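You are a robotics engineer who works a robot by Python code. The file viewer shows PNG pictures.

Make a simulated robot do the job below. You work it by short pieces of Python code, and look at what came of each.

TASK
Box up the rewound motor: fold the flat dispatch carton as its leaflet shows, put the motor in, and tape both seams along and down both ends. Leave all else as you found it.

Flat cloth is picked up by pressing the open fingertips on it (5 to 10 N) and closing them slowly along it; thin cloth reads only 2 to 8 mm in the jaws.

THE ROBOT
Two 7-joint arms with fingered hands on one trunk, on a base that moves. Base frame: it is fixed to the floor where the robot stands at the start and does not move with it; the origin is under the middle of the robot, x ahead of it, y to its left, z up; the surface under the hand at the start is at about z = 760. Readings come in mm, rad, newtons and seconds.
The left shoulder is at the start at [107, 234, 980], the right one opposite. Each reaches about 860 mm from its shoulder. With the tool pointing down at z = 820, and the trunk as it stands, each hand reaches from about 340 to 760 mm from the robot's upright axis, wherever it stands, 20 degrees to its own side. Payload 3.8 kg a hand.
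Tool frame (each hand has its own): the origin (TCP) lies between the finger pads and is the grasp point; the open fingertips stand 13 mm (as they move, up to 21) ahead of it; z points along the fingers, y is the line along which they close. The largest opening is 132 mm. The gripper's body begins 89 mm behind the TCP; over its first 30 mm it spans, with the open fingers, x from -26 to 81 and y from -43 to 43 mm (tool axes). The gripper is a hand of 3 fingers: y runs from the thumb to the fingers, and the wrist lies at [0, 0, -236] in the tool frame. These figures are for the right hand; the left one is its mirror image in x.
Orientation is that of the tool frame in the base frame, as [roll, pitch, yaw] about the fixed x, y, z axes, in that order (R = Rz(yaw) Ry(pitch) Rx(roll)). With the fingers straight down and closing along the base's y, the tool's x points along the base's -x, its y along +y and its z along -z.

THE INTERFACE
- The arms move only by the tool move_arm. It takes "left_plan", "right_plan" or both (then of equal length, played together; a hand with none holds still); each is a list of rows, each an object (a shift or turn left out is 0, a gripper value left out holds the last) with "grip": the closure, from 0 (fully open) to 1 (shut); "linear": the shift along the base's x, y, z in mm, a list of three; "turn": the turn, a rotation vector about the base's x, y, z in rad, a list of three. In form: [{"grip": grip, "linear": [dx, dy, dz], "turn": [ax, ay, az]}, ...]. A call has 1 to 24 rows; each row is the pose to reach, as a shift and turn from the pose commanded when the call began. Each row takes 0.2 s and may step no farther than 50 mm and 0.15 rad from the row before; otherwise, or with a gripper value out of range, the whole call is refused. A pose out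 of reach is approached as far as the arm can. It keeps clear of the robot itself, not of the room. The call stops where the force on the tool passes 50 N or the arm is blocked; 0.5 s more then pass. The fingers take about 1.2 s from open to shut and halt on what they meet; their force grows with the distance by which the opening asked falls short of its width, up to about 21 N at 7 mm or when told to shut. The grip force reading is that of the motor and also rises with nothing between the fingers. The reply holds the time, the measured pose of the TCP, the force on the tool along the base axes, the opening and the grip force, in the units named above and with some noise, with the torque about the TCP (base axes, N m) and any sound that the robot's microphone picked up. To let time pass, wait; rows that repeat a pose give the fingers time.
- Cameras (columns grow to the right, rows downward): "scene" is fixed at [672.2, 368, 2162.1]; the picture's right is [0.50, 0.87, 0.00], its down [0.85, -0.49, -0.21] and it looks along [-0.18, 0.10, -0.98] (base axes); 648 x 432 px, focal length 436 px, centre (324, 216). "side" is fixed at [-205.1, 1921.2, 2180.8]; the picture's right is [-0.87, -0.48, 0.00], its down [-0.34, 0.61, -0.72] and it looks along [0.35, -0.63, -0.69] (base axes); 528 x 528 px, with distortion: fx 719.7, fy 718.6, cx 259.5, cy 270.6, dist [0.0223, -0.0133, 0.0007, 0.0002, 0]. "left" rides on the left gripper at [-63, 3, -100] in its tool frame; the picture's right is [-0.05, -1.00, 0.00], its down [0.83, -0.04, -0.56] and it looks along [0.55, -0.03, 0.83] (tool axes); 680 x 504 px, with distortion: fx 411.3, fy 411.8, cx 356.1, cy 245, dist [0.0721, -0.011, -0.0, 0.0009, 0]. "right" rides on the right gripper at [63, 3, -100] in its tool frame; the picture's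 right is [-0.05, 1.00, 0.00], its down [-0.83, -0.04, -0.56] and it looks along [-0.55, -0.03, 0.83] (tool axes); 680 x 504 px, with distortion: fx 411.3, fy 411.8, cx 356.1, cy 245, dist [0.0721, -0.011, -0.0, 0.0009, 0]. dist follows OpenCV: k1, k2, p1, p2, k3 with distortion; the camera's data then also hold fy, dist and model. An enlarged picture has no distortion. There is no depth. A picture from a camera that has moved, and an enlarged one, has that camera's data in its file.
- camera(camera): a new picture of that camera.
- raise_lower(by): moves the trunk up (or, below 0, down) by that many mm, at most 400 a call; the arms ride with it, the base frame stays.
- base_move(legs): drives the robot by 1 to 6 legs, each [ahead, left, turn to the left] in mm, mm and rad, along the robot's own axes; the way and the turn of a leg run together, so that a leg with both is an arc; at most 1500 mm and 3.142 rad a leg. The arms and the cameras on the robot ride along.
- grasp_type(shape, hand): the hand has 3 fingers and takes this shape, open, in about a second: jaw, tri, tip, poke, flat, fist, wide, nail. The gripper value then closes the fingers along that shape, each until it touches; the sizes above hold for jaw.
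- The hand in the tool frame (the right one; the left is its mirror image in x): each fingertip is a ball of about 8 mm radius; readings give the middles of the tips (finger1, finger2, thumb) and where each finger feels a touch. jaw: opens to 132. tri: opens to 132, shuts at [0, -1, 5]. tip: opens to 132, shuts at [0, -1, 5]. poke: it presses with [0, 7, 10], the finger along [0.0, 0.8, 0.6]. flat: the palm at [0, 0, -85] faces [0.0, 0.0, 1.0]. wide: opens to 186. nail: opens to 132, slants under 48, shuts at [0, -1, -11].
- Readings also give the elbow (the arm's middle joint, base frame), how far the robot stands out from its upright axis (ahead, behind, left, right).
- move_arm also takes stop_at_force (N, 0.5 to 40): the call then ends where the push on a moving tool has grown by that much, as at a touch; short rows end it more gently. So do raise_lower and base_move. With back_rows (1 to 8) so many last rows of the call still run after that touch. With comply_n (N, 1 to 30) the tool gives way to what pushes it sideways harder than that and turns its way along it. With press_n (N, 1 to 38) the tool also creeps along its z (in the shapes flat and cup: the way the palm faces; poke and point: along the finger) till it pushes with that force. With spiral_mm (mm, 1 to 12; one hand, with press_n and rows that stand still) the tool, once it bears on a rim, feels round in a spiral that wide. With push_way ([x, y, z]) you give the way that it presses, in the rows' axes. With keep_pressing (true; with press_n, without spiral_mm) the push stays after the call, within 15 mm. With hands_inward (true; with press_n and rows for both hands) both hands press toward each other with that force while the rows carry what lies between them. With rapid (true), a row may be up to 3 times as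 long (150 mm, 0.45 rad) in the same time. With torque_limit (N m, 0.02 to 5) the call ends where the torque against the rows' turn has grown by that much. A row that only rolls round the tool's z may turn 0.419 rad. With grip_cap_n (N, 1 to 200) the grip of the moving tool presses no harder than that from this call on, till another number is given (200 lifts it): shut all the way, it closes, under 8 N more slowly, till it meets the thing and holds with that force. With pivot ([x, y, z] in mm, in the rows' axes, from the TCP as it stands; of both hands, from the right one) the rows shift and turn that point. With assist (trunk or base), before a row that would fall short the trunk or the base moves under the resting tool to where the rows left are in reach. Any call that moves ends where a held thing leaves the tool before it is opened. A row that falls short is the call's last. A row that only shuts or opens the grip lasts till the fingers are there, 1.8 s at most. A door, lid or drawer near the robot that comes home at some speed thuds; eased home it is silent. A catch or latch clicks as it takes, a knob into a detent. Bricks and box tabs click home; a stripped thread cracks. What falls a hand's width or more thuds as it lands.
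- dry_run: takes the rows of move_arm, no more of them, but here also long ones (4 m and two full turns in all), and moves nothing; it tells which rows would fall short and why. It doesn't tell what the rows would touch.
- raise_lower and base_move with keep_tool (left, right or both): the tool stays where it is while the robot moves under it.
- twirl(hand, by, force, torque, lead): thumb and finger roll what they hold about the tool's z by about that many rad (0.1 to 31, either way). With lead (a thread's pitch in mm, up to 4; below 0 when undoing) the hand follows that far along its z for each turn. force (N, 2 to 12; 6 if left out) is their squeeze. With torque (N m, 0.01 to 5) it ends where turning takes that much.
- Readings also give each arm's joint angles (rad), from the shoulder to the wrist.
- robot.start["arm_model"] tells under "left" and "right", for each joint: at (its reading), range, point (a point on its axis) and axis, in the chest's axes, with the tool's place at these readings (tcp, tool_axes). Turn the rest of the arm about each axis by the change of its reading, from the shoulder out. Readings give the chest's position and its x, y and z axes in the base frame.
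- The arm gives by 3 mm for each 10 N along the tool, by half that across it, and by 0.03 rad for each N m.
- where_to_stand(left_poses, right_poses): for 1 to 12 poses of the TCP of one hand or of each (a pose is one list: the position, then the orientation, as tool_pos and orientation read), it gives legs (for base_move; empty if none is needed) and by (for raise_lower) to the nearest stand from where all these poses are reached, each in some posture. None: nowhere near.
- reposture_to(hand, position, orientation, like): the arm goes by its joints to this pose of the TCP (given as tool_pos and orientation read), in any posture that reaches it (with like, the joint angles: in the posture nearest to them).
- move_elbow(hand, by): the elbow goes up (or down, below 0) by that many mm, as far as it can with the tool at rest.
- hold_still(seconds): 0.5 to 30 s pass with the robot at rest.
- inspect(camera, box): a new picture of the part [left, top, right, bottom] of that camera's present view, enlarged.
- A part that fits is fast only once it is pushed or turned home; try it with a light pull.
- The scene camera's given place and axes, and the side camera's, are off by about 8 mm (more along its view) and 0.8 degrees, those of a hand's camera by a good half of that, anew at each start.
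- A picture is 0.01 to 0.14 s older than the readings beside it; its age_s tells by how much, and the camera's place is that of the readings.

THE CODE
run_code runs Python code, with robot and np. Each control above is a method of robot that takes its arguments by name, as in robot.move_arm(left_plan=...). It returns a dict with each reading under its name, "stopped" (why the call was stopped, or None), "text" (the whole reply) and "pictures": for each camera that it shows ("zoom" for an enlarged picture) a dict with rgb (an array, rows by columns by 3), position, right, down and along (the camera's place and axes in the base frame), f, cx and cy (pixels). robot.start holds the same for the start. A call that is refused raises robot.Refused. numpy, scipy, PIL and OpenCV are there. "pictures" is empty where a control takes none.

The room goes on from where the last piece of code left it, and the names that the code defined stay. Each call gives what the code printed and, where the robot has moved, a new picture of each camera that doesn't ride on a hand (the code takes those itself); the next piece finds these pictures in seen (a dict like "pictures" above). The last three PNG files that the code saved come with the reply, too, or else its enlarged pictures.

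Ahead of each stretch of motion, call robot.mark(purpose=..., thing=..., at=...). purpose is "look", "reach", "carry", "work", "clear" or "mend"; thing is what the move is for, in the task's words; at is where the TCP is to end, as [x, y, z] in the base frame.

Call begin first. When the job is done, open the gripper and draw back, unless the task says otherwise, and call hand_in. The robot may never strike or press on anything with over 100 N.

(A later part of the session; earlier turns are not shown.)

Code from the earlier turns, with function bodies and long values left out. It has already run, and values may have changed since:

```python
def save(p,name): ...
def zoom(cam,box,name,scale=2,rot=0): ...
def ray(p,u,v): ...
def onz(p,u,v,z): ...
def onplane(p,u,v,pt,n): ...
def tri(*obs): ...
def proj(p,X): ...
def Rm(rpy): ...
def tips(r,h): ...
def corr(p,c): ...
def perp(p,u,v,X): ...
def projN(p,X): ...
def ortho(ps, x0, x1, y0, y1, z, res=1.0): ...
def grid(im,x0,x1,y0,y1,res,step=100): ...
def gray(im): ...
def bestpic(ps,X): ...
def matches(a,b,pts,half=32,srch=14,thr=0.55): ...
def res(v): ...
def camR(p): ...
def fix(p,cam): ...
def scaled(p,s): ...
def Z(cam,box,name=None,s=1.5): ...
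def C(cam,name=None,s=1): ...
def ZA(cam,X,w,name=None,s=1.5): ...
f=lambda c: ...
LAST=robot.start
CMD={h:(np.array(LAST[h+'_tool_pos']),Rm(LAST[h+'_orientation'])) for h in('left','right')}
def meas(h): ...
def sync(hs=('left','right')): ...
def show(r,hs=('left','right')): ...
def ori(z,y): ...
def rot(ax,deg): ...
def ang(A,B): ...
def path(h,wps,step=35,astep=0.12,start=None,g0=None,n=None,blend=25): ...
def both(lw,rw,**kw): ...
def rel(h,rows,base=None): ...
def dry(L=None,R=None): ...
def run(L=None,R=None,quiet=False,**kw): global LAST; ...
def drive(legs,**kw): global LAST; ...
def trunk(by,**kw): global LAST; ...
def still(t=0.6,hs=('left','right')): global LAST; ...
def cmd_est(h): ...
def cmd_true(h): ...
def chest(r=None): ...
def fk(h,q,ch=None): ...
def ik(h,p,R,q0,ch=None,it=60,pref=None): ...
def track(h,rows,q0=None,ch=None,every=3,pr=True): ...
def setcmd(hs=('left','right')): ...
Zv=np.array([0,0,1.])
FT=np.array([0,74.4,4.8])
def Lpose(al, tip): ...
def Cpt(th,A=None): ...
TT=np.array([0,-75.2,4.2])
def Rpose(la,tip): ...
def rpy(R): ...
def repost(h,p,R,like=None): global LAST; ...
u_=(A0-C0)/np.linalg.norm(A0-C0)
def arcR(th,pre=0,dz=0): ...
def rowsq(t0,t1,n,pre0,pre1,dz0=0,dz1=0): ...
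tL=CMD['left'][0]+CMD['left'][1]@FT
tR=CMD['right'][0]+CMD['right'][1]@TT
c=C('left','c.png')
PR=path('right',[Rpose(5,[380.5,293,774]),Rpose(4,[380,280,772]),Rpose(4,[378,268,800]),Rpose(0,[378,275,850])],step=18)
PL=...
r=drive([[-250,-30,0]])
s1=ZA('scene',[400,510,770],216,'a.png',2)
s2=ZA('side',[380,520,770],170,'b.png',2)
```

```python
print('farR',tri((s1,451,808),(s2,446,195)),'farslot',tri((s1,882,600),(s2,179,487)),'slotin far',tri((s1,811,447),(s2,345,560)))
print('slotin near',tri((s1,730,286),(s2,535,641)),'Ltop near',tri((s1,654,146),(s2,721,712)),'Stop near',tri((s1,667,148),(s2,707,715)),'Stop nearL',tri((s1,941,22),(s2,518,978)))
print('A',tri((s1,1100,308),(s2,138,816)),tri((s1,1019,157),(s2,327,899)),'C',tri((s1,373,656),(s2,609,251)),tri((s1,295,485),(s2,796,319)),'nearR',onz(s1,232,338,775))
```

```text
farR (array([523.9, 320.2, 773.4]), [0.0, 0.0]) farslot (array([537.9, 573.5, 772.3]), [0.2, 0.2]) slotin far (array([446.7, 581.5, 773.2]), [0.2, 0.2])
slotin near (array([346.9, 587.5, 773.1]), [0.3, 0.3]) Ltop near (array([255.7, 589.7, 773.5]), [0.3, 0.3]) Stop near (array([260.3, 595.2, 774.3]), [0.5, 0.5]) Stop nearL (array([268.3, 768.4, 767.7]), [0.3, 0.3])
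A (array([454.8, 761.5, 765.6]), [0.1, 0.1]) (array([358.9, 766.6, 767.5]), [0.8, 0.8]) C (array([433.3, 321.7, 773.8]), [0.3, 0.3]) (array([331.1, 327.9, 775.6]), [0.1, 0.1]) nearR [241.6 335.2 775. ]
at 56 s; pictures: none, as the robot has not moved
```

```python
A0=np.array([407,764,760.]); C0=np.array([382,325,760.]); u_=(A0-C0)/np.linalg.norm(A0-C0); v_=np.array([u_[1],-u_[0],0])
def K(u,v,z): return A0+u_*u+v_*v+Zv*z
RH=ori(v_,-Zv)
def gw(w): return float(1-w/132)
PL,PR=both([(K(-115,-178,5),RH,gw(36))],[(K(-350,-178,8),RH,gw(14))],astep=0.14)
print(len(PL),ang(CMD['left'][1],RH),ang(CMD['right'][1],RH))
dry(PL,PR)
ql=track('left',PL,every=4); qr=track('right',PR,every=4)
def Sb(th,r=90,v=-114):  # right hand pinching the short bottom flap, wall turned by th
    R=rot(v_,-th); return K(-260,v,3)+R@(-u_*r-Zv*1.5), R@RH
qr=track('right',[(*Sb(t),1) for t in np.linspace(3,125,13)],qr,every=3)
```

```text
15 1.9522263573851508 2.089957599943634
DRY: left hand would fall short: row 12, 13, 14, 15 (row 12: joint 4, 5 at its end (1 is at the shoulder); short by 10.0 mm and 0.157 rad; another posture of the arm reaches the last pose; with assist the robot looks for a place from which the rows are in reach)
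right hand would fall short: row 10, 11, 12, 13, 14, 15 (row 10: joint 1, 4, 5 at its end (1 is at the shoulder); short by 19.0 mm and 0.14 rad; another posture of the arm reaches the last pose; with assist the robot looks for a place from which the rows are in reach)
left fingertips at the last pose, as now bent (base frame): [[228.0, 671.0, 691.0], [227.0, 647.0, 691.0], [227.0, 659.0, 840.0]]
right fingertips at the last pose, as now bent (base frame): [[213.0, 413.0, 694.0], [215.0, 437.0, 694.0], [213.0, 425.0, 843.0]]
l 0 [157. 666. 867.] [1.94, 1.35, -0.95, 2.02, -1.29, 1.45, -0.38] err 0 0.0 elb [  -0.  998. 1021.] wr [ 140.  742. 1090.]
l 4 [176. 664. 838.] [1.7, 1.57, -0.94, 2.33, -1.73, 0.92, 0.09] err 0 0.0 elb [ -62. 1045. 1012.] wr [  72.  778. 1017.]
l 8 [194. 662. 809.] [1.21, 1.44, -0.75, 2.49, -2.73, 0.93, 0.88] err 10 0.02 elb [ -76. 1052.  929.] wr [ 19. 769. 918.]
l 12 [213. 660. 780.] [0.49, -0.37, 0.1, 2.4, -2.84, 0.9, -0.7] err 17 0.09 elb [-268.  645.  669.] wr [-15. 713. 814.]
l 14 [223. 659. 765.] [0.38, -0.38, 0.04, 2.24, -2.84, 0.47, -0.72] err 5 0.07 elb [-296.  646.  673.] wr [-13. 690. 758.]
r 0 [132. 187. 849.] [1.63, 1.82, -0.8, 2.04, -1.28, 1.53, -0.71] err 0 0.0 elb [-131.   -5. 1051.] wr [ 110.  169. 1084.]
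r 4 [154. 255. 826.] [1.46, 1.98, -0.84, 2.35, -1.54, 0.84, -0.15] err 0 0.0 elb [-173.   -9. 1075.] wr [  43.  191. 1025.]
r 8 [176. 323. 803.] [1.13, 1.72, -0.74, 2.49, -2.73, 0.93, 1.02] err 52 0.11 elb [-126.  -13.  998.] wr [ 14. 242. 927.]
r 12 [198. 391. 780.] [1.18, 1.09, -1.11, 2.49, -2.84, 1.71, 1.36] err 178 0.78 elb [-48.  66. 827.] wr [-34. 364. 825.]
r 14 [209. 425. 768.] [2.39, 0.35, -2.52, 2.23, -2.81, 1.99, 2.93] err 24 0.1 elb [  91.  364. 1032.] wr [-28. 438. 768.]
r 0 [273. 421. 766.] [2.43, 0.4, -2.55, 2.06, -2.84, 1.86, 2.83] err 5 0.03 elb [  91.  350. 1048.] wr [ 35. 442. 769.]
r 3 [274. 435. 811.] [2.56, 0.43, -2.53, 2.13, -2.81, 1.82, 2.26] err 0 0.0 elb [  80.  350. 1091.] wr [ 38. 449. 811.]
r 6 [276. 470. 843.] [2.67, 0.37, -2.48, 2.11, -2.69, 1.75, 1.7] err 0 0.0 elb [  62.  376. 1122.] wr [ 40. 484. 843.]
r 9 [279. 516. 853.] [2.7, 0.29, -2.41, 2.02, -2.58, 1.71, 1.12] err 0 0.0 elb [  51.  406. 1125.] wr [ 43. 530. 853.]
r 12 [281. 561. 838.] [2.66, 0.18, -2.36, 1.87, -2.52, 1.68, 0.54] err 0 0.0 elb [  47.  437. 1103.] wr [ 45. 575. 838.]
at 56 s; pictures: scene, side
```

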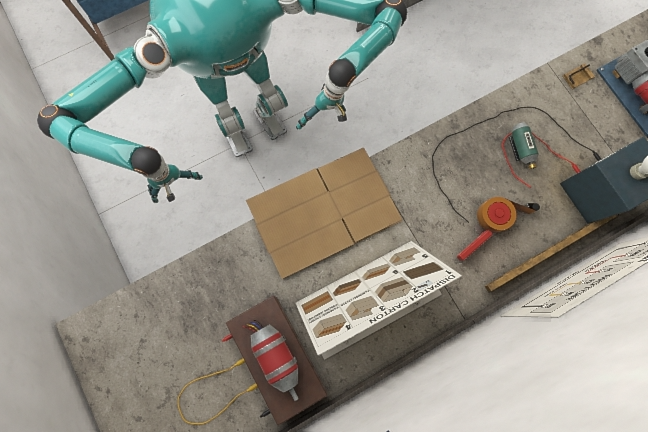

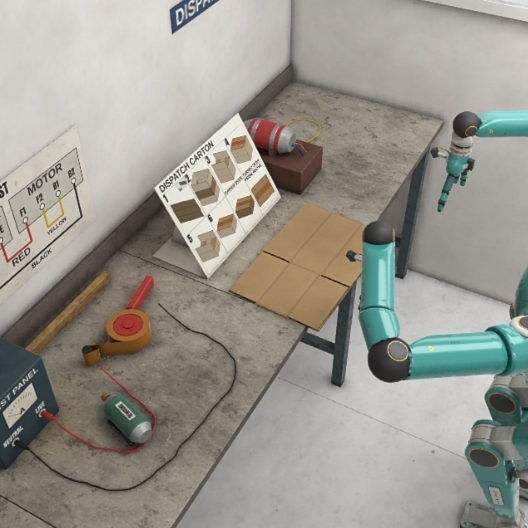

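```python
def dryq(h,rows):
    t=robot.dry_run(**{h+'_plan':rel(h,rows)})['text']; return t.split('\n')[0][:260]
def Sb(th,yaw,r=90,v=-116,dz=0):
    R=rot(v_,-th); return K(-260,v,3)+R@(-u_*r-Zv*1.5)+Zv*dz, R@rot(Zv,yaw)@RH
def Lb(b,yaw,u=-115):
    R=rot(u_,b); return K(u,-50,3)+R@(-v_*68), R@rot(Zv,-yaw)@RH
for yaw in (0,15,25,35,45):
    RY=rot(Zv,yaw)@RH; LY=rot(Zv,-yaw)@RH
    rows=[(K(-350,-116,8)-RY[:,2]*75,RY,0.9),(K(-350,-116,8),RY,0.9)]+[(*Sb(t,yaw),1) for t in (3,30,60,90,125,90)]
    print(yaw,'R',dryq('right',rows))
    rows=[(K(-115,-118,5)-LY[:,2]*75,LY,0.7),(*Lb(0,yaw),1),(*Lb(28,yaw),1),(*Lb(-5,yaw),1),(K(-115,-118,5)-LY[:,2]*90,LY,0.7)]
    print(yaw,'L',dryq('left',rows))
print(Lb(25,0)[0],Sb(90,0)[0])
```

```text
0 R right hand would fall short: row 1, 2, 3, 4, 5, 6, 7, 8 (row 1: joint 1, 4, 5 at its end (1 is at the shoulder); short by 112.0 mm and 0.855 rad; another posture of the arm reaches the last pose; with assist the robot looks for a place from which the rows are 
0 L left hand would fall short: row 1, 2, 3, 4, 5 (row 1: joint 4 at its end (1 is at the shoulder); short by 53.0 mm and 0.855 rad; another posture of the arm reaches the last pose; with assist the robot looks for a place from which the rows are in reach)
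15 R right hand would fall short: row 1, 2, 3, 4, 5, 6, 7, 8 (row 1: joint 4 at its end (1 is at the shoulder); short by 91.0 mm and 0.681 rad; another posture of the arm reaches the last pose; with assist the robot looks for a place from which the rows are in reac
15 L left hand would fall short: row 3, 4 (row 3: joint 5 at its end (1 is at the shoulder); short by 17.0 mm and 0.279 rad; another posture of the arm reaches the last pose; with assist the robot looks for a place from which the rows are in reach)
25 R right hand would fall short: row 4, 5, 6, 7, 8 (row 4: the arm would meet the robot's body; short by 13.0 mm and 0.14 rad; another posture of the arm reaches the last pose; with assist the robot looks for a place from which the rows are in reach)
25 L every row is in reach
35 R right hand would fall short: row 7, 8 (row 7: the arm would meet the other arm; short by 22.0 mm and 0.244 rad; another posture of the arm reaches the last pose; with assist the robot looks for a place from which the rows are in reach)
35 L every row is in reach
45 R right hand would fall short: row 7, 8 (row 7: joint 7 at its end (1 is at the shoulder); short by 22.0 mm and 0.244 rad; another posture of the arm reaches the last pose; with assist the robot looks for a place from which the rows are in reach)
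45 L every row is in reach
[289.  655.5 791.7] [276.3 509.5 853. ]
at 56 s; pictures: scene, side
```

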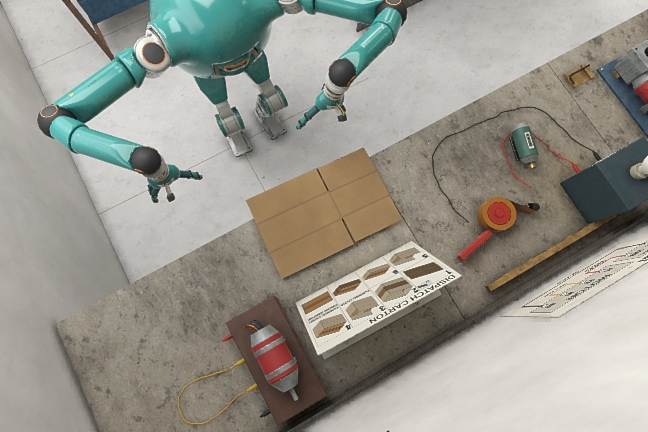

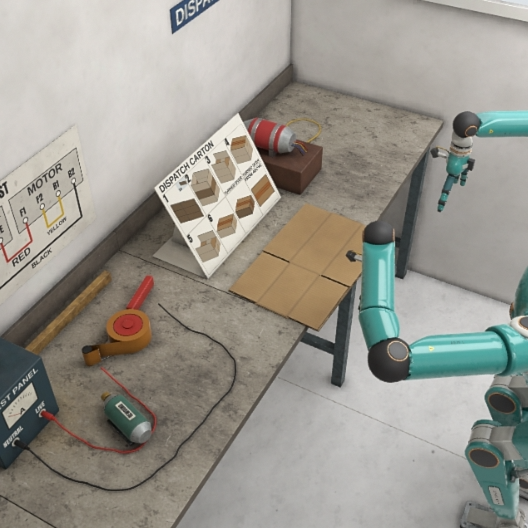

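```python
def dry2(L,R):
    t=robot.dry_run(left_plan=rel('left',L),right_plan=rel('right',R))['text']; return [l[:200] for l in t.split('\n') if 'fingertips' not in l]
for yaw in (30,38,45,55):
    RY=rot(Zv,yaw)@RH; LY=rot(Zv,-38)@RH
    pre=path('right',[(K(-350,-116,8)-RY[:,2]*75,RY,0.9)],n=8)
    rows=pre+[(K(-350,-116,8),RY,0.9)]+[(*Sb(t,yaw),1) for t in (10,20,30,40,50,60,70,80,90,100,110,120,130,90)]
    Lr=path('left',[(K(-115,-118,5)-LY[:,2]*95,LY,0.7)],n=8); Lr+= [Lr[-1]]*4+[(K(100,-200,100),LY,0.5)]*(len(rows)-12)
    print(yaw,dry2(Lr,rows))
    track('right',rows,every=4)
```

```text
30 ['right hand would fall short: row 13, 14, 15, 16, 17, 18, 19, 20, 21, 22, 23 (row 13: joint 5 at its end (1 is at the shoulder); short by 18.0 mm and 0.209 rad; another posture of the arm reaches the l']
r 0 [136. 198. 844.] [1.58, 1.86, -0.8, 2.05, -1.23, 1.4, -0.73] err 0 0.0 elb [-141.   -7. 1056.] wr [ 107.  158. 1075.]
r 4 [175. 306. 801.] [1.35, 1.96, -1.1, 2.4, -2.55, 0.18, 0.79] err 0 0.0 elb [-168.  -12. 1059.] wr [ 23. 175. 926.]
r 8 [271. 421. 768.] [0.62, 0.35, -0.11, 2.09, -2.75, 0.48, -0.06] err 0 0.0 elb [-195.  206.  656.] wr [ 60. 315. 768.]
r 12 [272. 441. 820.] [0.93, 0.41, -0.2, 2.28, -2.84, 1.26, -0.29] err 32 0.14 elb [-91. 212. 688.] wr [ 61. 362. 897.]
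r 16 [275. 494. 851.] [1.8, 0.81, -1.07, 2.14, -2.76, 1.73, 0.08] err 0 0.0 elb [ 76. 190. 919.] wr [ 70. 485. 968.]
r 20 [279. 555. 842.] [2.37, 0.46, -1.7, 1.73, -2.36, 1.81, -0.02] err 0 0.0 elb [  91.  345. 1048.] wr [ 78. 625. 944.]
r 22 [276. 510. 853.] [2.36, 0.79, -1.68, 2.06, -2.45, 1.57, 0.4] err 0 0.0 elb [  85.  238. 1067.] wr [ 72. 521. 971.]
38 ['right hand would fall short: row 22 (row 22: joint 7 at its end (1 is at the shoulder); short by 13.0 mm and 0.14 rad; another posture of the arm reaches the last pose; with assist the robot looks for']
r 0 [137. 196. 844.] [1.58, 1.85, -0.8, 2.03, -1.21, 1.42, -0.76] err 0 0.0 elb [-139.   -7. 1054.] wr [ 111.  155. 1075.]
r 4 [178. 300. 801.] [1.24, 1.96, -0.99, 2.3, -1.27, 0.11, -0.51] err 0 0.0 elb [-167.  -12. 1061.] wr [ 42. 155. 928.]
r 8 [271. 421. 768.] [1.06, 1.19, -0.92, 2.07, -0.88, -0.53, -1.19] err 0 0.0 elb [-76.  39. 839.] wr [ 77. 286. 768.]
r 12 [272. 441. 820.] [1.86, 1.33, -1.44, 2.28, 0.19, -0.87, -2.17] err 0 0.0 elb [  0.  62. 989.] wr [ 80. 341. 913.]
r 16 [275. 494. 851.] [2.37, 0.95, -1.66, 2.1, 0.8, -1.36, -2.7] err 0 0.0 elb [  69.  193. 1078.] wr [ 88. 479. 995.]
r 20 [279. 555. 842.] [2.7, 0.34, -2.05, 1.63, 1.25, -1.46, -2.98] err 0 0.07 elb [  49.  396. 1137.] wr [ 97. 638. 968.]
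r 22 [276. 510. 853.] [2.78, 0.7, -2.11, 2.0, 1.02, -1.15, -2.59] err 0 0.0 elb [  42.  284. 1176.] wr [ 90. 520. 999.]
45 ['right hand would fall short: row 21, 22, 23 (row 21: joint 1, 7 at its end (1 is at the shoulder); short by 13.0 mm and 0.14 rad; another posture of the arm reaches the last pose; with assist the robo']
r 0 [138. 196. 844.] [1.59, 1.84, -0.8, 2.01, -1.21, 1.43, -0.78] err 0 0.0 elb [-137.   -7. 1053.] wr [ 115.  153. 1075.]
r 4 [182. 296. 801.] [1.36, 1.94, -1.1, 2.22, -0.61, 0.22, -1.2] err 0 0.0 elb [-164.  -13. 1056.] wr [ 60. 139. 929.]
r 8 [271. 421. 768.] [0.77, 0.93, -0.42, 1.99, 0.27, -0.12, -2.55] err 0 0.0 elb [-130.   67.  758.] wr [ 95. 264. 768.]
r 12 [272. 441. 820.] [1.58, 1.33, -1.05, 2.22, 0.51, -0.77, -2.57] err 0 0.0 elb [-18.  48. 946.] wr [ 98. 323. 927.]
r 16 [275. 494. 851.] [2.27, 0.97, -1.48, 2.04, 0.93, -1.37, -2.89] err 0 0.0 elb [  71.  180. 1055.] wr [ 107.  474. 1016.]
r 20 [279. 555. 842.] [2.74, 0.32, -2.07, 1.53, 1.43, -1.41, -2.98] err 0 0.18 elb [  42.  405. 1144.] wr [117. 648. 986.]
r 22 [276. 510. 853.] [2.75, 0.75, -2.04, 1.93, 1.18, -1.11, -2.77] err 0 0.0 elb [  44.  269. 1171.] wr [ 109.  519. 1020.]
55 ['right hand would fall short: row 19, 20, 21, 22, 23 (row 19: joint 7 at its end (1 is at the shoulder); short by 13.0 mm and 0.14 rad; another posture of the arm reaches the last pose; with assist the']
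r 0 [139. 194. 844.] [1.59, 1.83, -0.81, 1.99, -1.2, 1.45, -0.81] err 0 0.0 elb [-134.   -6. 1051.] wr [ 120.  150. 1075.]
r 4 [188. 290. 801.] [1.3, 1.89, -1.02, 2.08, -0.43, 0.42, -1.41] err 0 0.0 elb [-154.  -13. 1045.] wr [ 89. 119. 930.]
r 8 [271. 421. 768.] [0.93, 1.13, -0.64, 1.87, 0.38, 0.15, -2.48] err 0 0.0 elb [-96.  40. 817.] wr [125. 236. 768.]
r 12 [272. 441. 820.] [2.12, 1.42, -1.67, 2.13, 0.7, -0.41, -2.53] err 0 0.0 elb [ -14.   56. 1039.] wr [129. 301. 944.]
r 16 [275. 494. 851.] [2.52, 0.98, -1.76, 1.93, 1.26, -1.11, -2.98] err 0 0.0 elb [  54.  192. 1119.] wr [ 138.  468. 1042.]
r 20 [279. 555. 842.] [2.66, 0.32, -1.97, 1.36, 1.54, -1.5, -2.98] err 0 0.35 elb [  53.  401. 1125.] wr [ 149.  659. 1009.]
r 22 [276. 510. 853.] [2.66, 0.8, -1.9, 1.81, 1.39, -1.15, -2.98] err 0 0.05 elb [  54.  251. 1150.] wr [ 141.  517. 1047.]
at 56 s; pictures: scene, side
```

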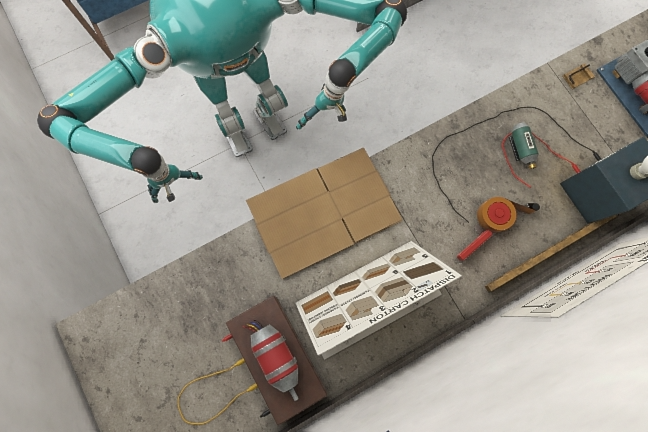

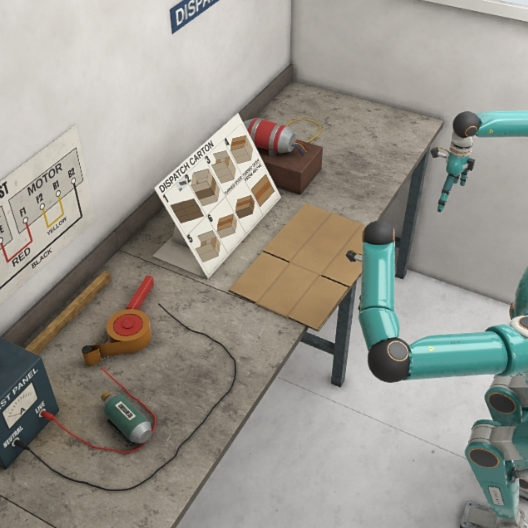

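```python
def Sb(th,yaw,r=90,v=-118,dz=0,sl=90,lag=0):
    R=rot(v_,-th); return K(-260-sl*min(1,max(0,th-15)/95),v,3)+R@(-u_*r-Zv*1.5)+Zv*dz, rot(v_,-lag)@R@rot(Zv,yaw)@RH
for yaw in (34,38,42):
    RY=rot(Zv,yaw)@RH; LY=rot(Zv,-38)@RH
    pre=path('right',[(K(-350,-118,8)-RY[:,2]*75,RY,0.9)],n=8)
    rows=pre+[(K(-350,-118,8),RY,0.9)]+[(*Sb(t,yaw),1) for t in (10,20,30,40,50,60,70,80,90,100,110,120,130,140)]
    Lr=path('left',[(K(-115,-118,5)-LY[:,2]*95,LY,0.7)],n=8); Lr+= [Lr[-1]]*(len(rows)-8)
    print(yaw,dry2(Lr,rows))
```

```text
34 ['every row is in reach']
38 ['right hand would fall short: row 23 (row 23: joint 1, 7 at its end (1 is at the shoulder); short by 9.0 mm and 0.087 rad; the last pose is in reach with the trunk moved by -50.0 mm; with assist the ro']
42 ['right hand would fall short: row 22, 23 (row 22: joint 1, 7 at its end (1 is at the shoulder); short by 6.0 mm and 0.07 rad; the last pose is in reach with the trunk moved by -50.0 mm; with assist the']
at 56 s; pictures: scene, side
```

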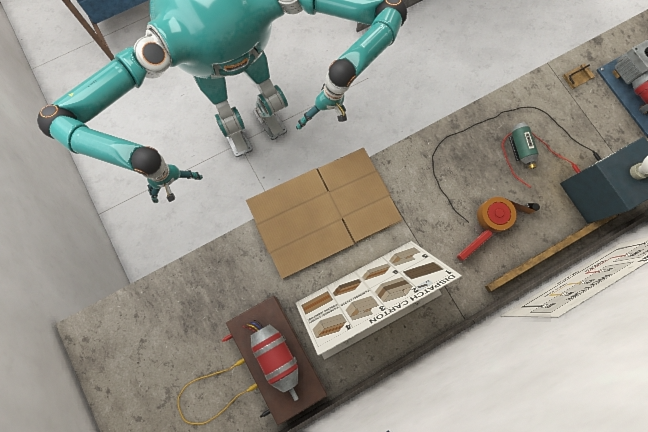

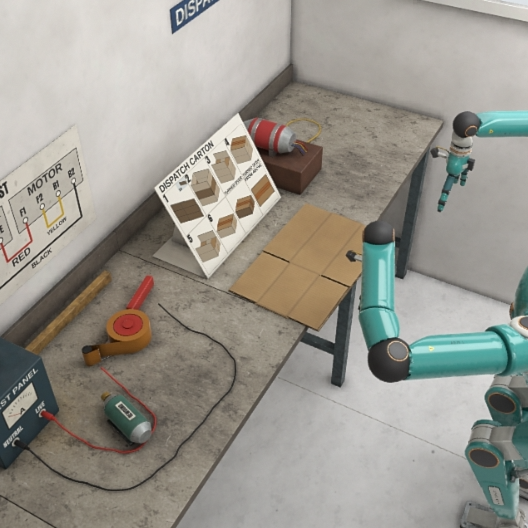

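```python
YR,YL=35,32
RY=rot(Zv,YR)@RH; LY=rot(Zv,-YL)@RH
PL,PR=both([(K(-115,-118,5)-LY[:,2]*70,LY,gw(36))],[(K(-350,-118,8)-RY[:,2]*70,RY,gw(16))],astep=0.14)
print(dry2(PL,PR))
r=run(PL,PR)
b=C('right','b.png',1.5); c=C('left','c.png',1.5)
```

```text
['every row is in reach']
t 61.1 stopped: None
  left [225.7 698.4 765.9] z [0.81, -0.58, 0.0] y [0.0, -0.0, -1.0] F [-0.5, 0.4, -0.4] T [-0.01, 0.02, -0.03] w 39.3 gf 6.0 
      q [0.471, 0.859, -0.171, 2.152, -2.649, 0.166, 0.269] elb [-213.9, 998.4, 738.3]
  right [208.8 385.4 767.6] z [0.85, 0.52, 0.0] y [0.0, 0.0, -1.0] F [0.0, -0.1, -0.3] T [-0.04, 0.02, 0.01] w 20.8 gf 0.1 
      q [0.44, 0.688, -0.164, 2.244, -2.838, 0.307, 0.298] elb [-236.8, 99.8, 703.4]
  > left joints allow a turn about the tool's z of: [3.491, -4.014]
  > right joints allow a turn about the tool's z of: [3.491, -3.316]
at 61 s; pictures: scene, side, b.png, c.png
```

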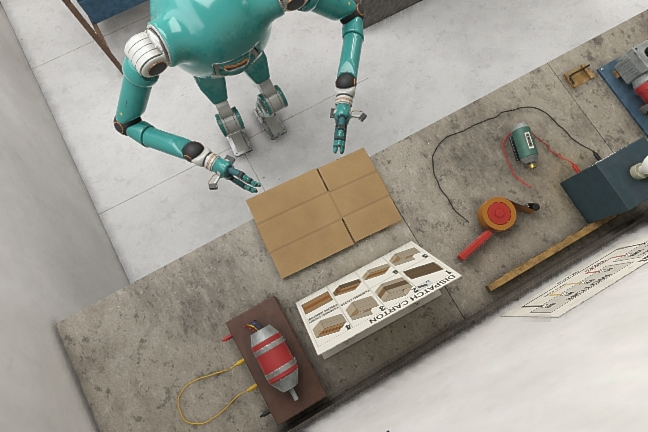

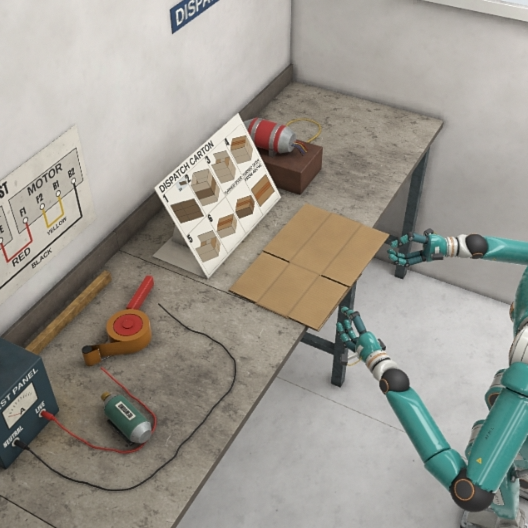

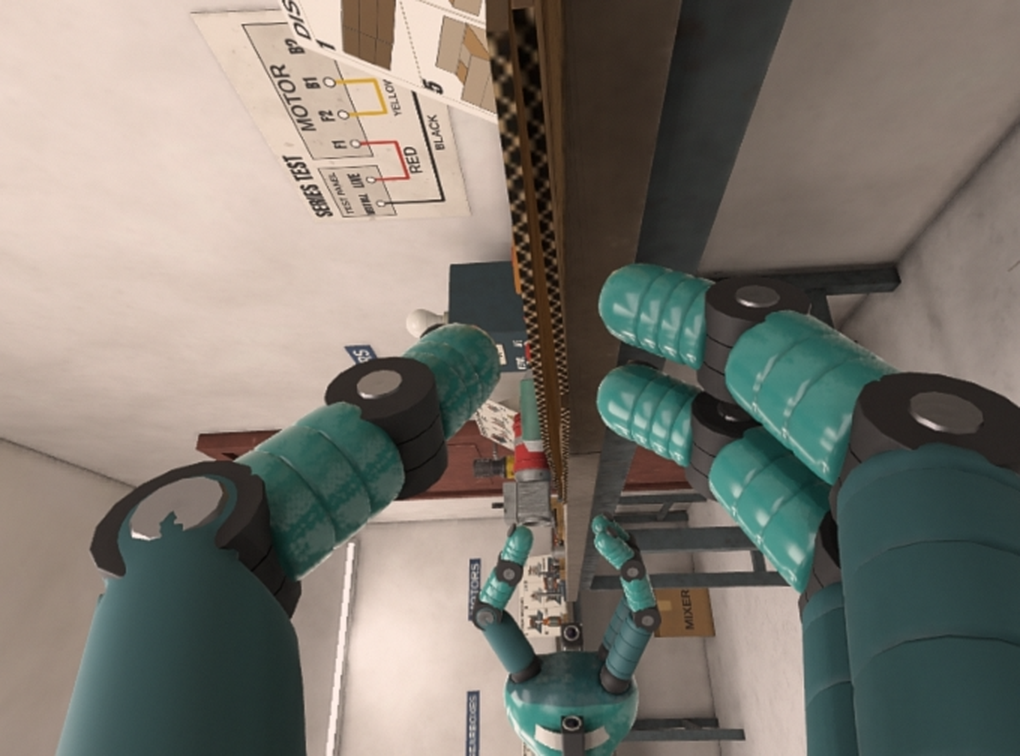

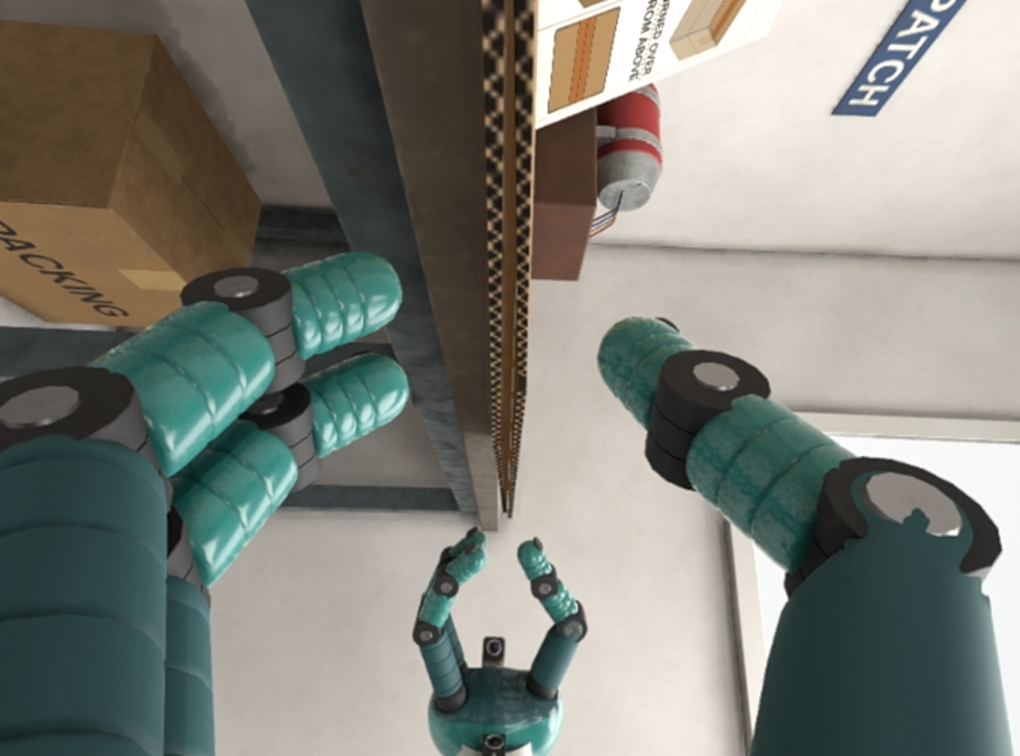

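```python
r=run(L=path('left',[(K(-115,-118,5),LY,gw(30))],step=24),quiet=True)
r=run(L=[(K(-115,-118,4.5),LY,1.0)])
def Lb(b,lag=0,u=-115):
    R=rot(u_,b); return K(u,-50,4)+R@(-v_*68), rot(u_,b+lag)@LY
robot.mark(purpose='work',thing='peel the carton layers apart at the near flaps',at=[290,655,794])
P=[(*Lb(b,lag),1) for b,lag in [(1,6),(4,10),(8,13),(12,16),(16,18),(20,20),(24,21),(27,22)]]
print(dryq('left',P))
r=run(L=P+[P[-1]]*2)
b=C('right','b.png',1.5); s2=ZA('side',[330,540,790],150,'a.png',2)
```

```text
t 64.0 stopped: None
  left [282.5 655.1 765.3] z [0.81, -0.58, 0.0] y [0.0, -0.0, -1.0] F [-0.1, -1.1, 0.9] T [-0.01, -0.01, 0.02] w 8.7 gf 21.1 
      q [0.681, 0.698, -0.218, 1.997, -2.485, 0.272, 0.017] elb [-155.8, 950.5, 706.1]
  > left_touch: [[-11.6, 6.1, 5.0], [11.9, 6.0, 5.0], [0.5, -5.1, 3.0]]
  > left joints allow a turn about the tool's z of: [3.491, -4.014]
every row is in reach
t 66.5 stopped: None
  left [289.5 655.2 796.7] z [0.54, -0.56, -0.63] y [-0.74, 0.05, -0.67] F [-1.1, -0.6, 3.8] T [0.12, -0.89, 0.03] w 9.5 gf 21.1 
      q [1.134, 0.801, -0.136, 1.958, -2.101, 1.332, 0.497] elb [-34.9, 942.1, 781.1]
  > left_mean force: [-0.72, -0.31, 3.06]
  > left_touch: [[-9.5, 7.9, 3.2], [13.1, 15.0, 5.0], [-4.2, -6.7, 8.9]]
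  > right_mean force: [0.33, 0.26, -0.1]
  > left joints allow a turn about the tool's z of: [3.84, -3.316]
at 66 s; pictures: scene, side, b.png, a.png
```

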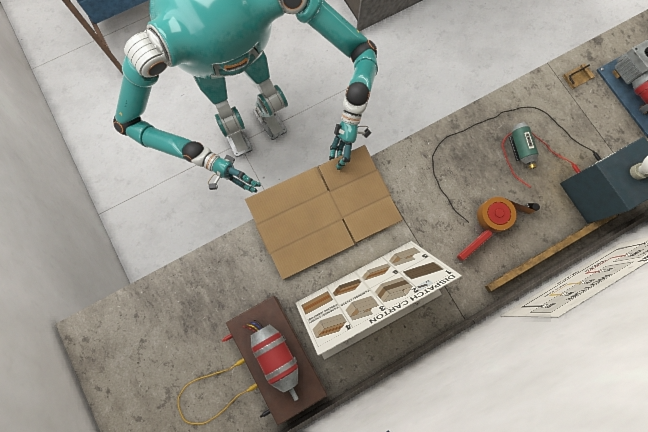

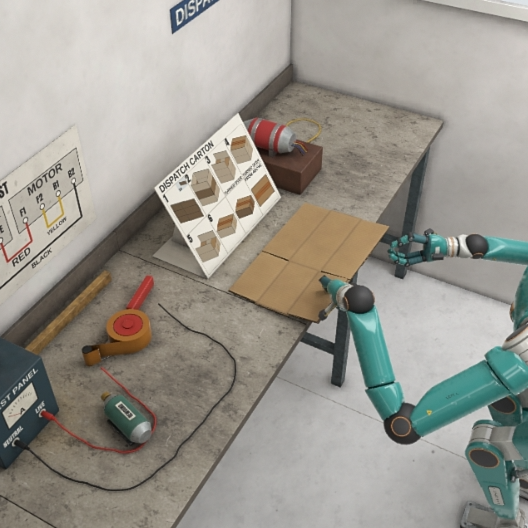

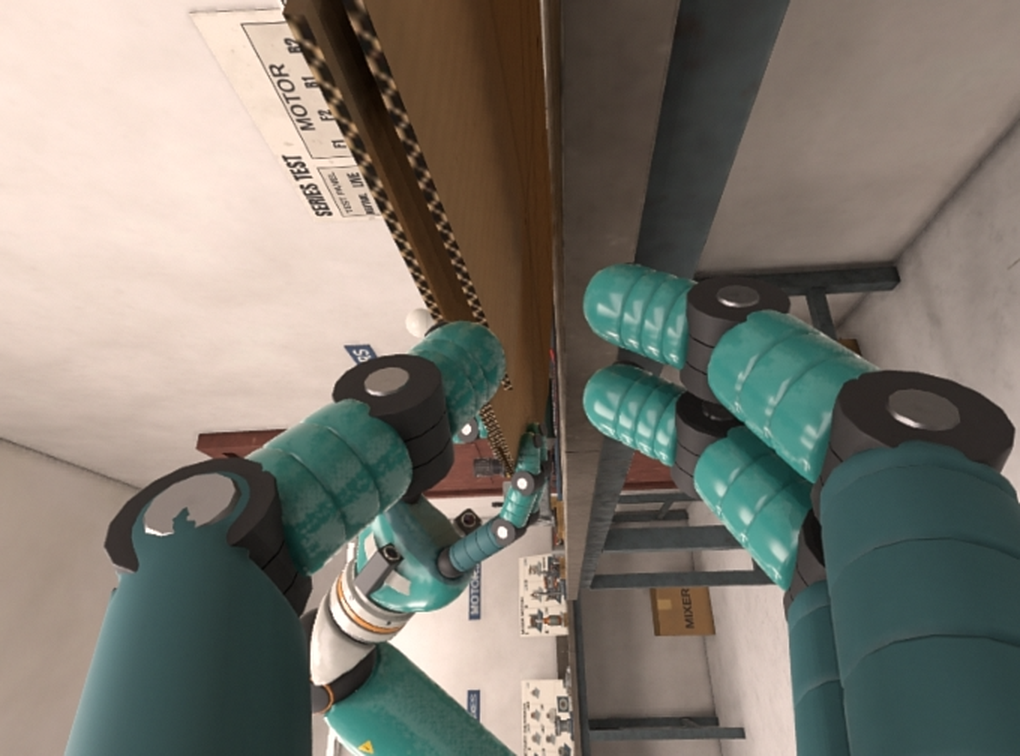

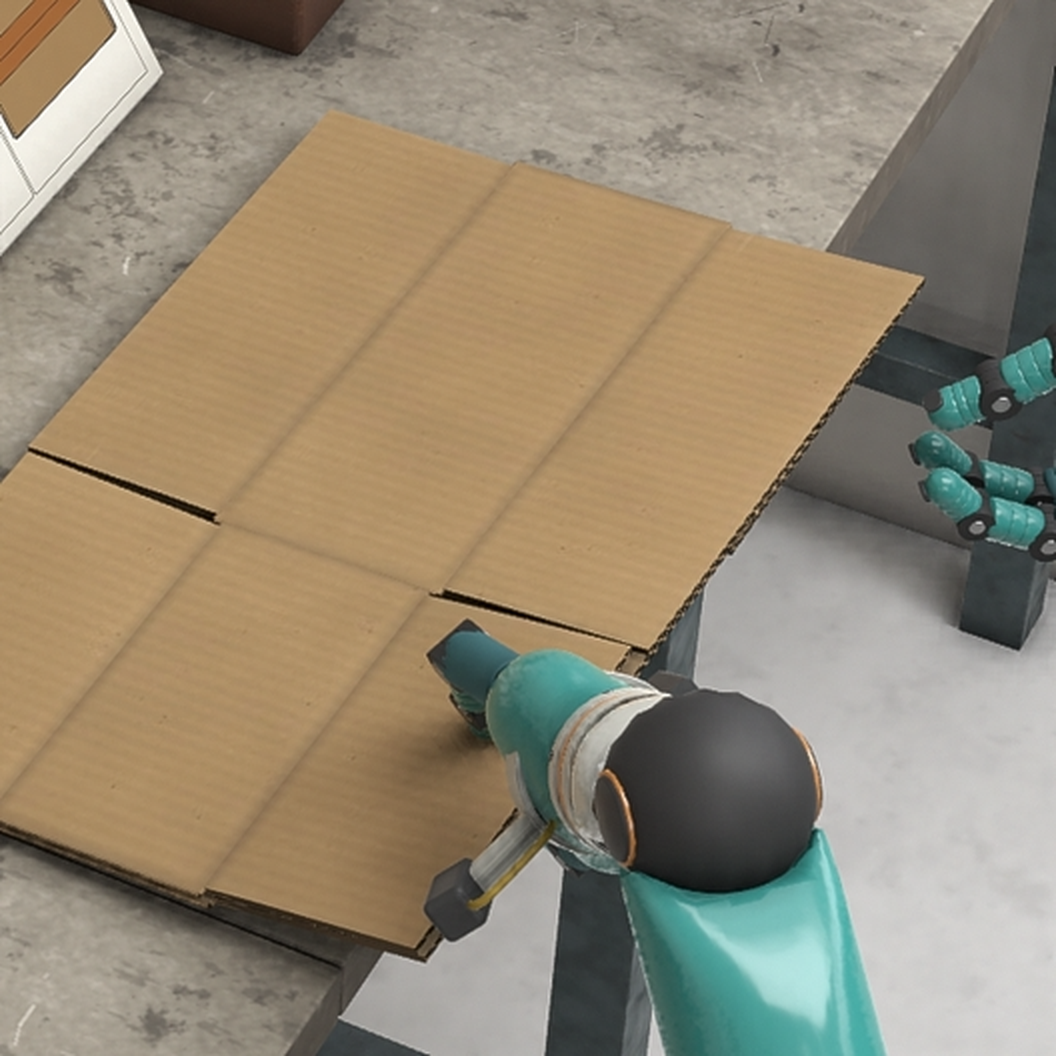

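```python
s1=ZA('scene',[400,530,780],216,'a.png',2)
c=C('left','c.png',1.5)
```

```text
at 66 s; pictures: a.png, c.png
```

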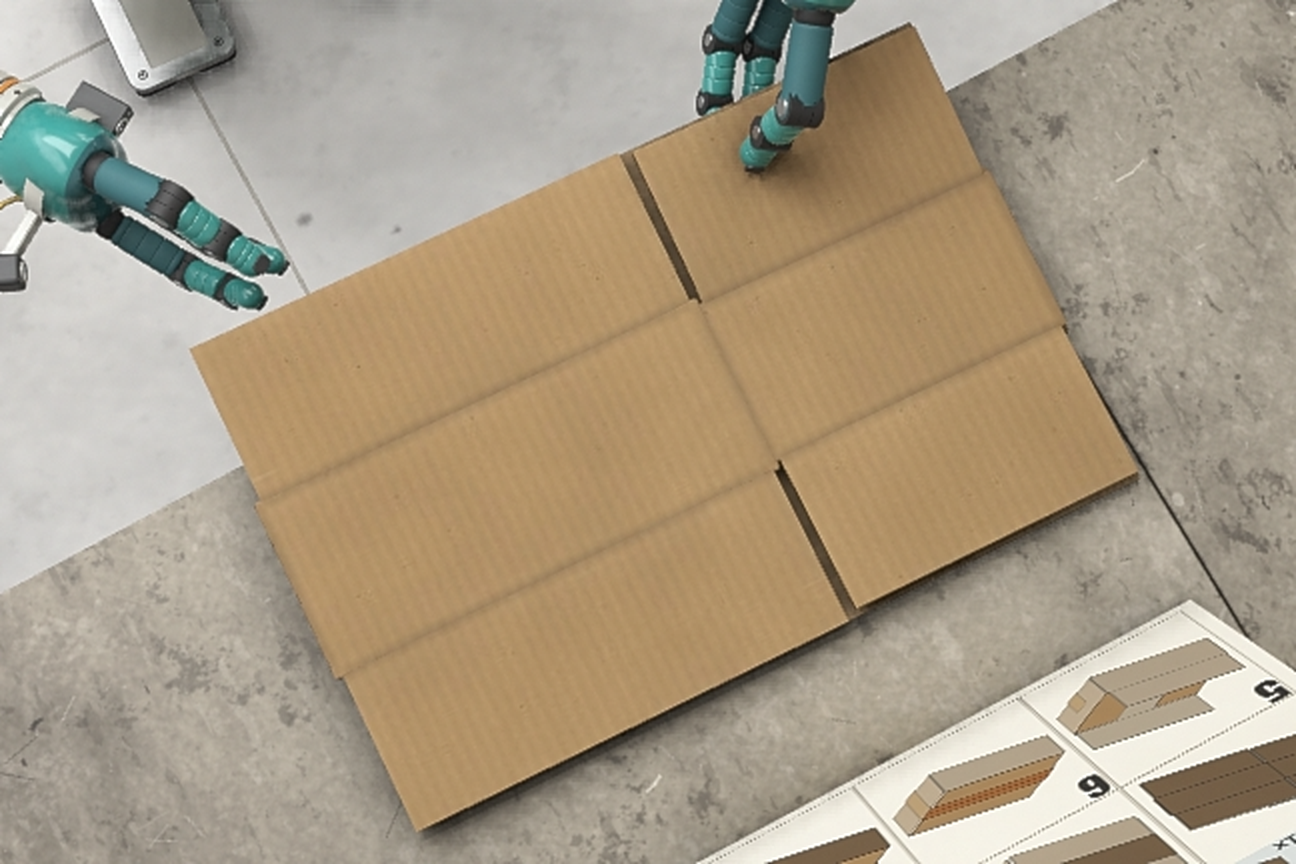

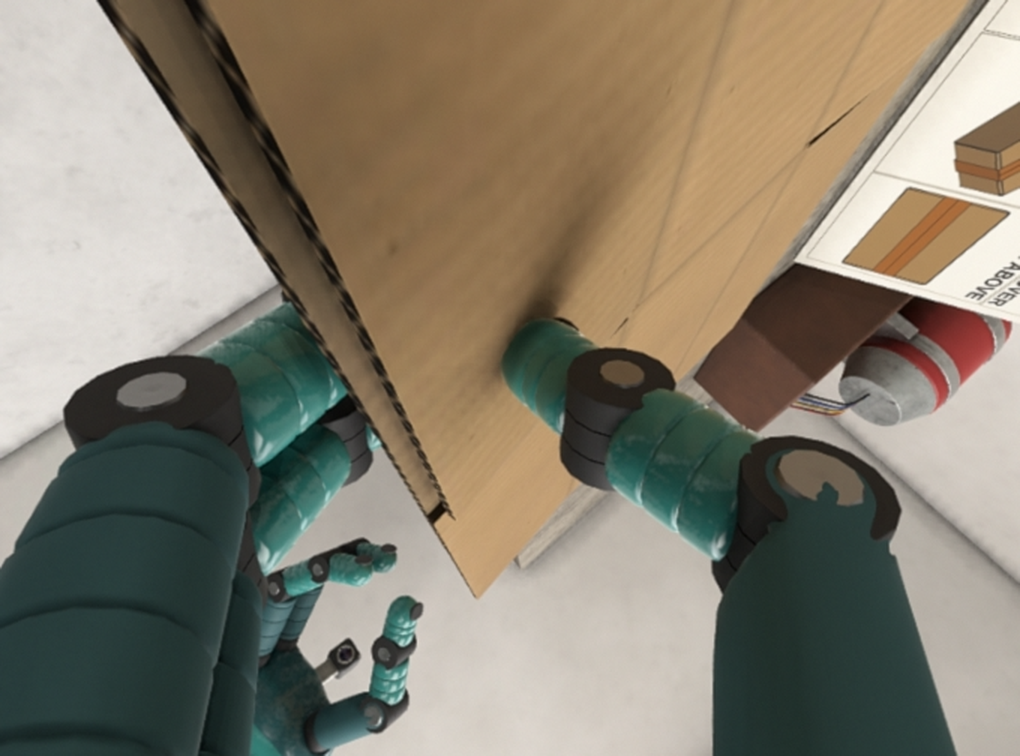

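```python
def kk(X): d=X-A0; return np.array([d@u_,d@v_,d[2]])
for n,o in dict(farR=((s1,419,831),(s2,332,111)),farslot=((s1,847,619),(s2,30,447)),slotinfar=((s1,777,466),(s2,216,519)),slotinnear=((s1,697,300),(s2,437,593)),LtopNear=((s1,621,154),(s2,647,648)),StopNear=((s1,635,153),(s2,631,647)),StopNearL=((s1,910,27),(s2,416,947)),Anear=((s1,988,172),(s2,206,895)),Cfar=((s1,339,677),(s2,514,162)),Cnear=((s1,257,504),(s2,730,223)),nearR=((s1,190,349),(s2,923,276))).items():
    X,e=tri(*o); print(n,kk(X),e)
print(kk(tips(LAST,'left')[0]),kk(tips(LAST,'left')[1]),kk(tips(LAST,'left')[2]))
for uv in [(290,8),(355,8),(428,305),(470,300)]: print(uv,kk(onplane(b,*uv,K(0,-139,0),v_)))
```

```text
farR [-435.9  144.9   14.8] [0.6, 0.6]
farslot [-182.2  142.6   11.9] [0.3, 0.3]
slotinfar [-179.6   52.3   17.9] [0.3, 0.3]
slotinnear [-179.5  -48.2   27.6] [0.2, 0.2]
LtopNear [-182.8 -137.6   40.7] [0.6, 0.6]
StopNear [-176.3 -133.6   44.6] [0.7, 0.7]
StopNearL [  -4.9 -135.6   35.4] [0.6, 0.6]
Anear [ -0.3 -47.7  17.1] [0.9, 0.9]
Cfar [-439.3   54.9   22.2] [0.5, 0.5]
Cnear [-440.3  -47.1   31.7] [0.0, 0.0]
nearR [-437.6 -136.6   44.2] [0.1, 0.1]
[-108.6 -111.8   19.8] [-129.4 -124.7   23.5] [-116.2 -104.3   41.2]
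(290, 8) [-436.4 -139.    44.2]
(355, 8) [-435.9 -139.    35. ]
(428, 305) [-344.3 -139.    44.1]
(470, 300) [-346.1 -139.    31.8]
at 66 s; pictures: none, as the robot has not moved
```

```python
P=[(*Lb(27,lag),1) for lag in (26,30,34,38)]
print(dryq('left',P))
r=run(L=P+[P[-1]]*2,torque_limit=0.6)
b=C('right','b.png',1.5); s2=ZA('side',[330,540,790],150,'a.png',2)
```

```text
every row is in reach
t 67.8 stopped: stopped in row 4 (left hand): the torque grew by the amount asked; the commanded pose is now the measured one
  left [290.7 655.4 801.7] z [0.44, -0.55, -0.71] y [-0.83, 0.05, -0.56] F [-2.1, 0.5, 3.7] T [0.12, -1.03, 0.05] w 9.5 gf 21.1 
      q [1.232, 0.813, -0.159, 1.869, -2.009, 1.445, 0.552] elb [-5.8, 936.3, 802.9]
  > left_touch: [[-10.4, 8.1, 2.6], [13.1, 16.3, 4.8], [-5.2, -10.1, 10.4]]
  > left joints allow a turn about the tool's z of: [3.665, -2.793]
  > stopped in row 4 (left hand): the torque grew by the amount asked; the commanded pose is now the measured one
at 68 s; pictures: scene, side, b.png, a.png
```

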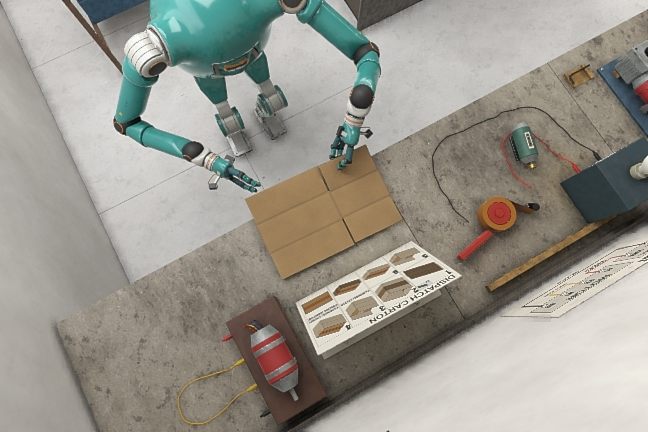

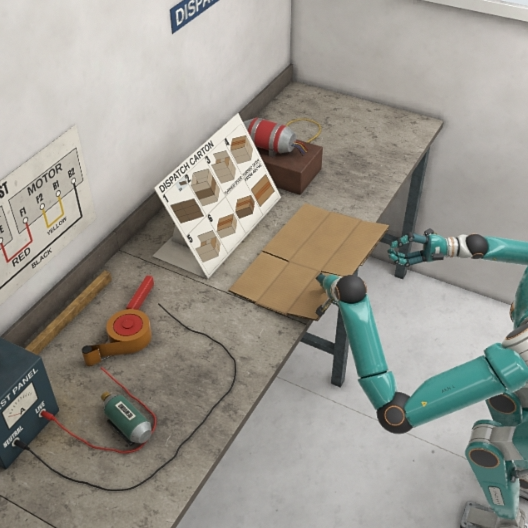

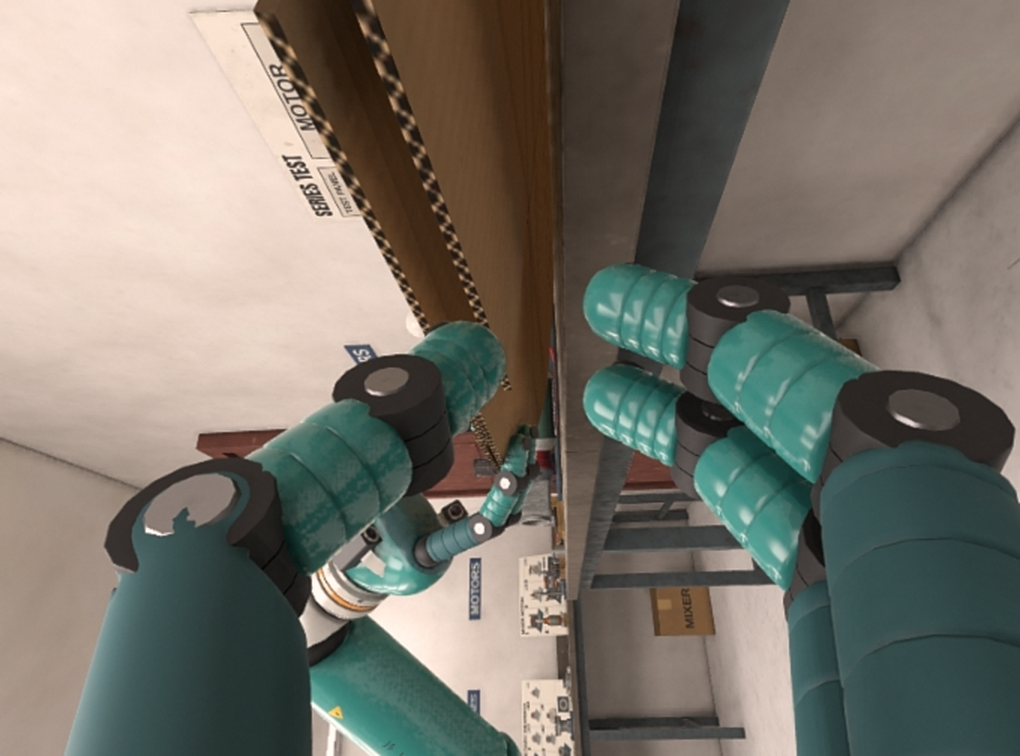

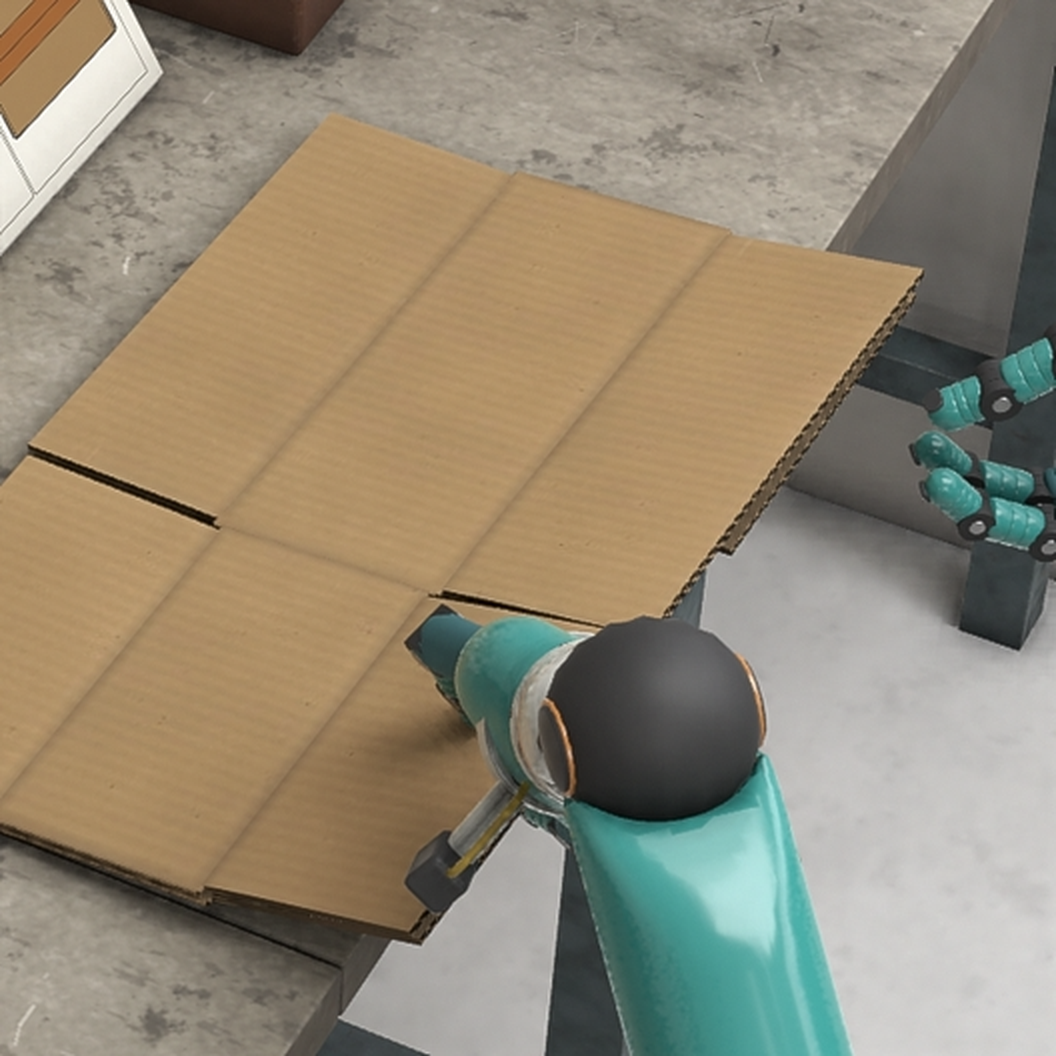

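```python
print(kk(meas('left')[0]))
P=[(K(-115,-110+0.5*k,41.5-0.5*k),rot(u_,57+3.6*k)@LY,1) for k in range(1,6)]
print(dryq('left',P))
r=run(L=P+[P[-1]]*2)
b=C('right','b.png',1.5); s2=ZA('side',[330,540,790],150,'a.png',2); s1=ZA('scene',[400,530,780],216,'c.png',2)
```

```text
[-115.  -109.9   41.7]
every row is in reach
t 69.3 stopped: None
  left [296.8 654.7 807.3] z [0.23, -0.55, -0.8] y [-0.95, 0.05, -0.31] F [3.5, -0.2, 12.7] T [-0.06, -2.39, -0.19] w 12.5 gf 20.7 
      q [1.408, 0.796, -0.211, 1.618, -1.847, 1.628, 0.599] elb [25.6, 917.7, 834.8]
  > left_mean force: [3.18, -1.0, 12.65]
  > left_touch: [[-9.8, 27.1, -17.6], [13.3, 24.1, 0.5], [-4.6, -10.4, 10.4]]
  > right_mean force: [-0.24, 0.07, 0.21]
  > left joints allow a turn about the tool's z of: [3.491, -2.443]
at 69 s; pictures: scene, side, b.png, a.png, c.png
```

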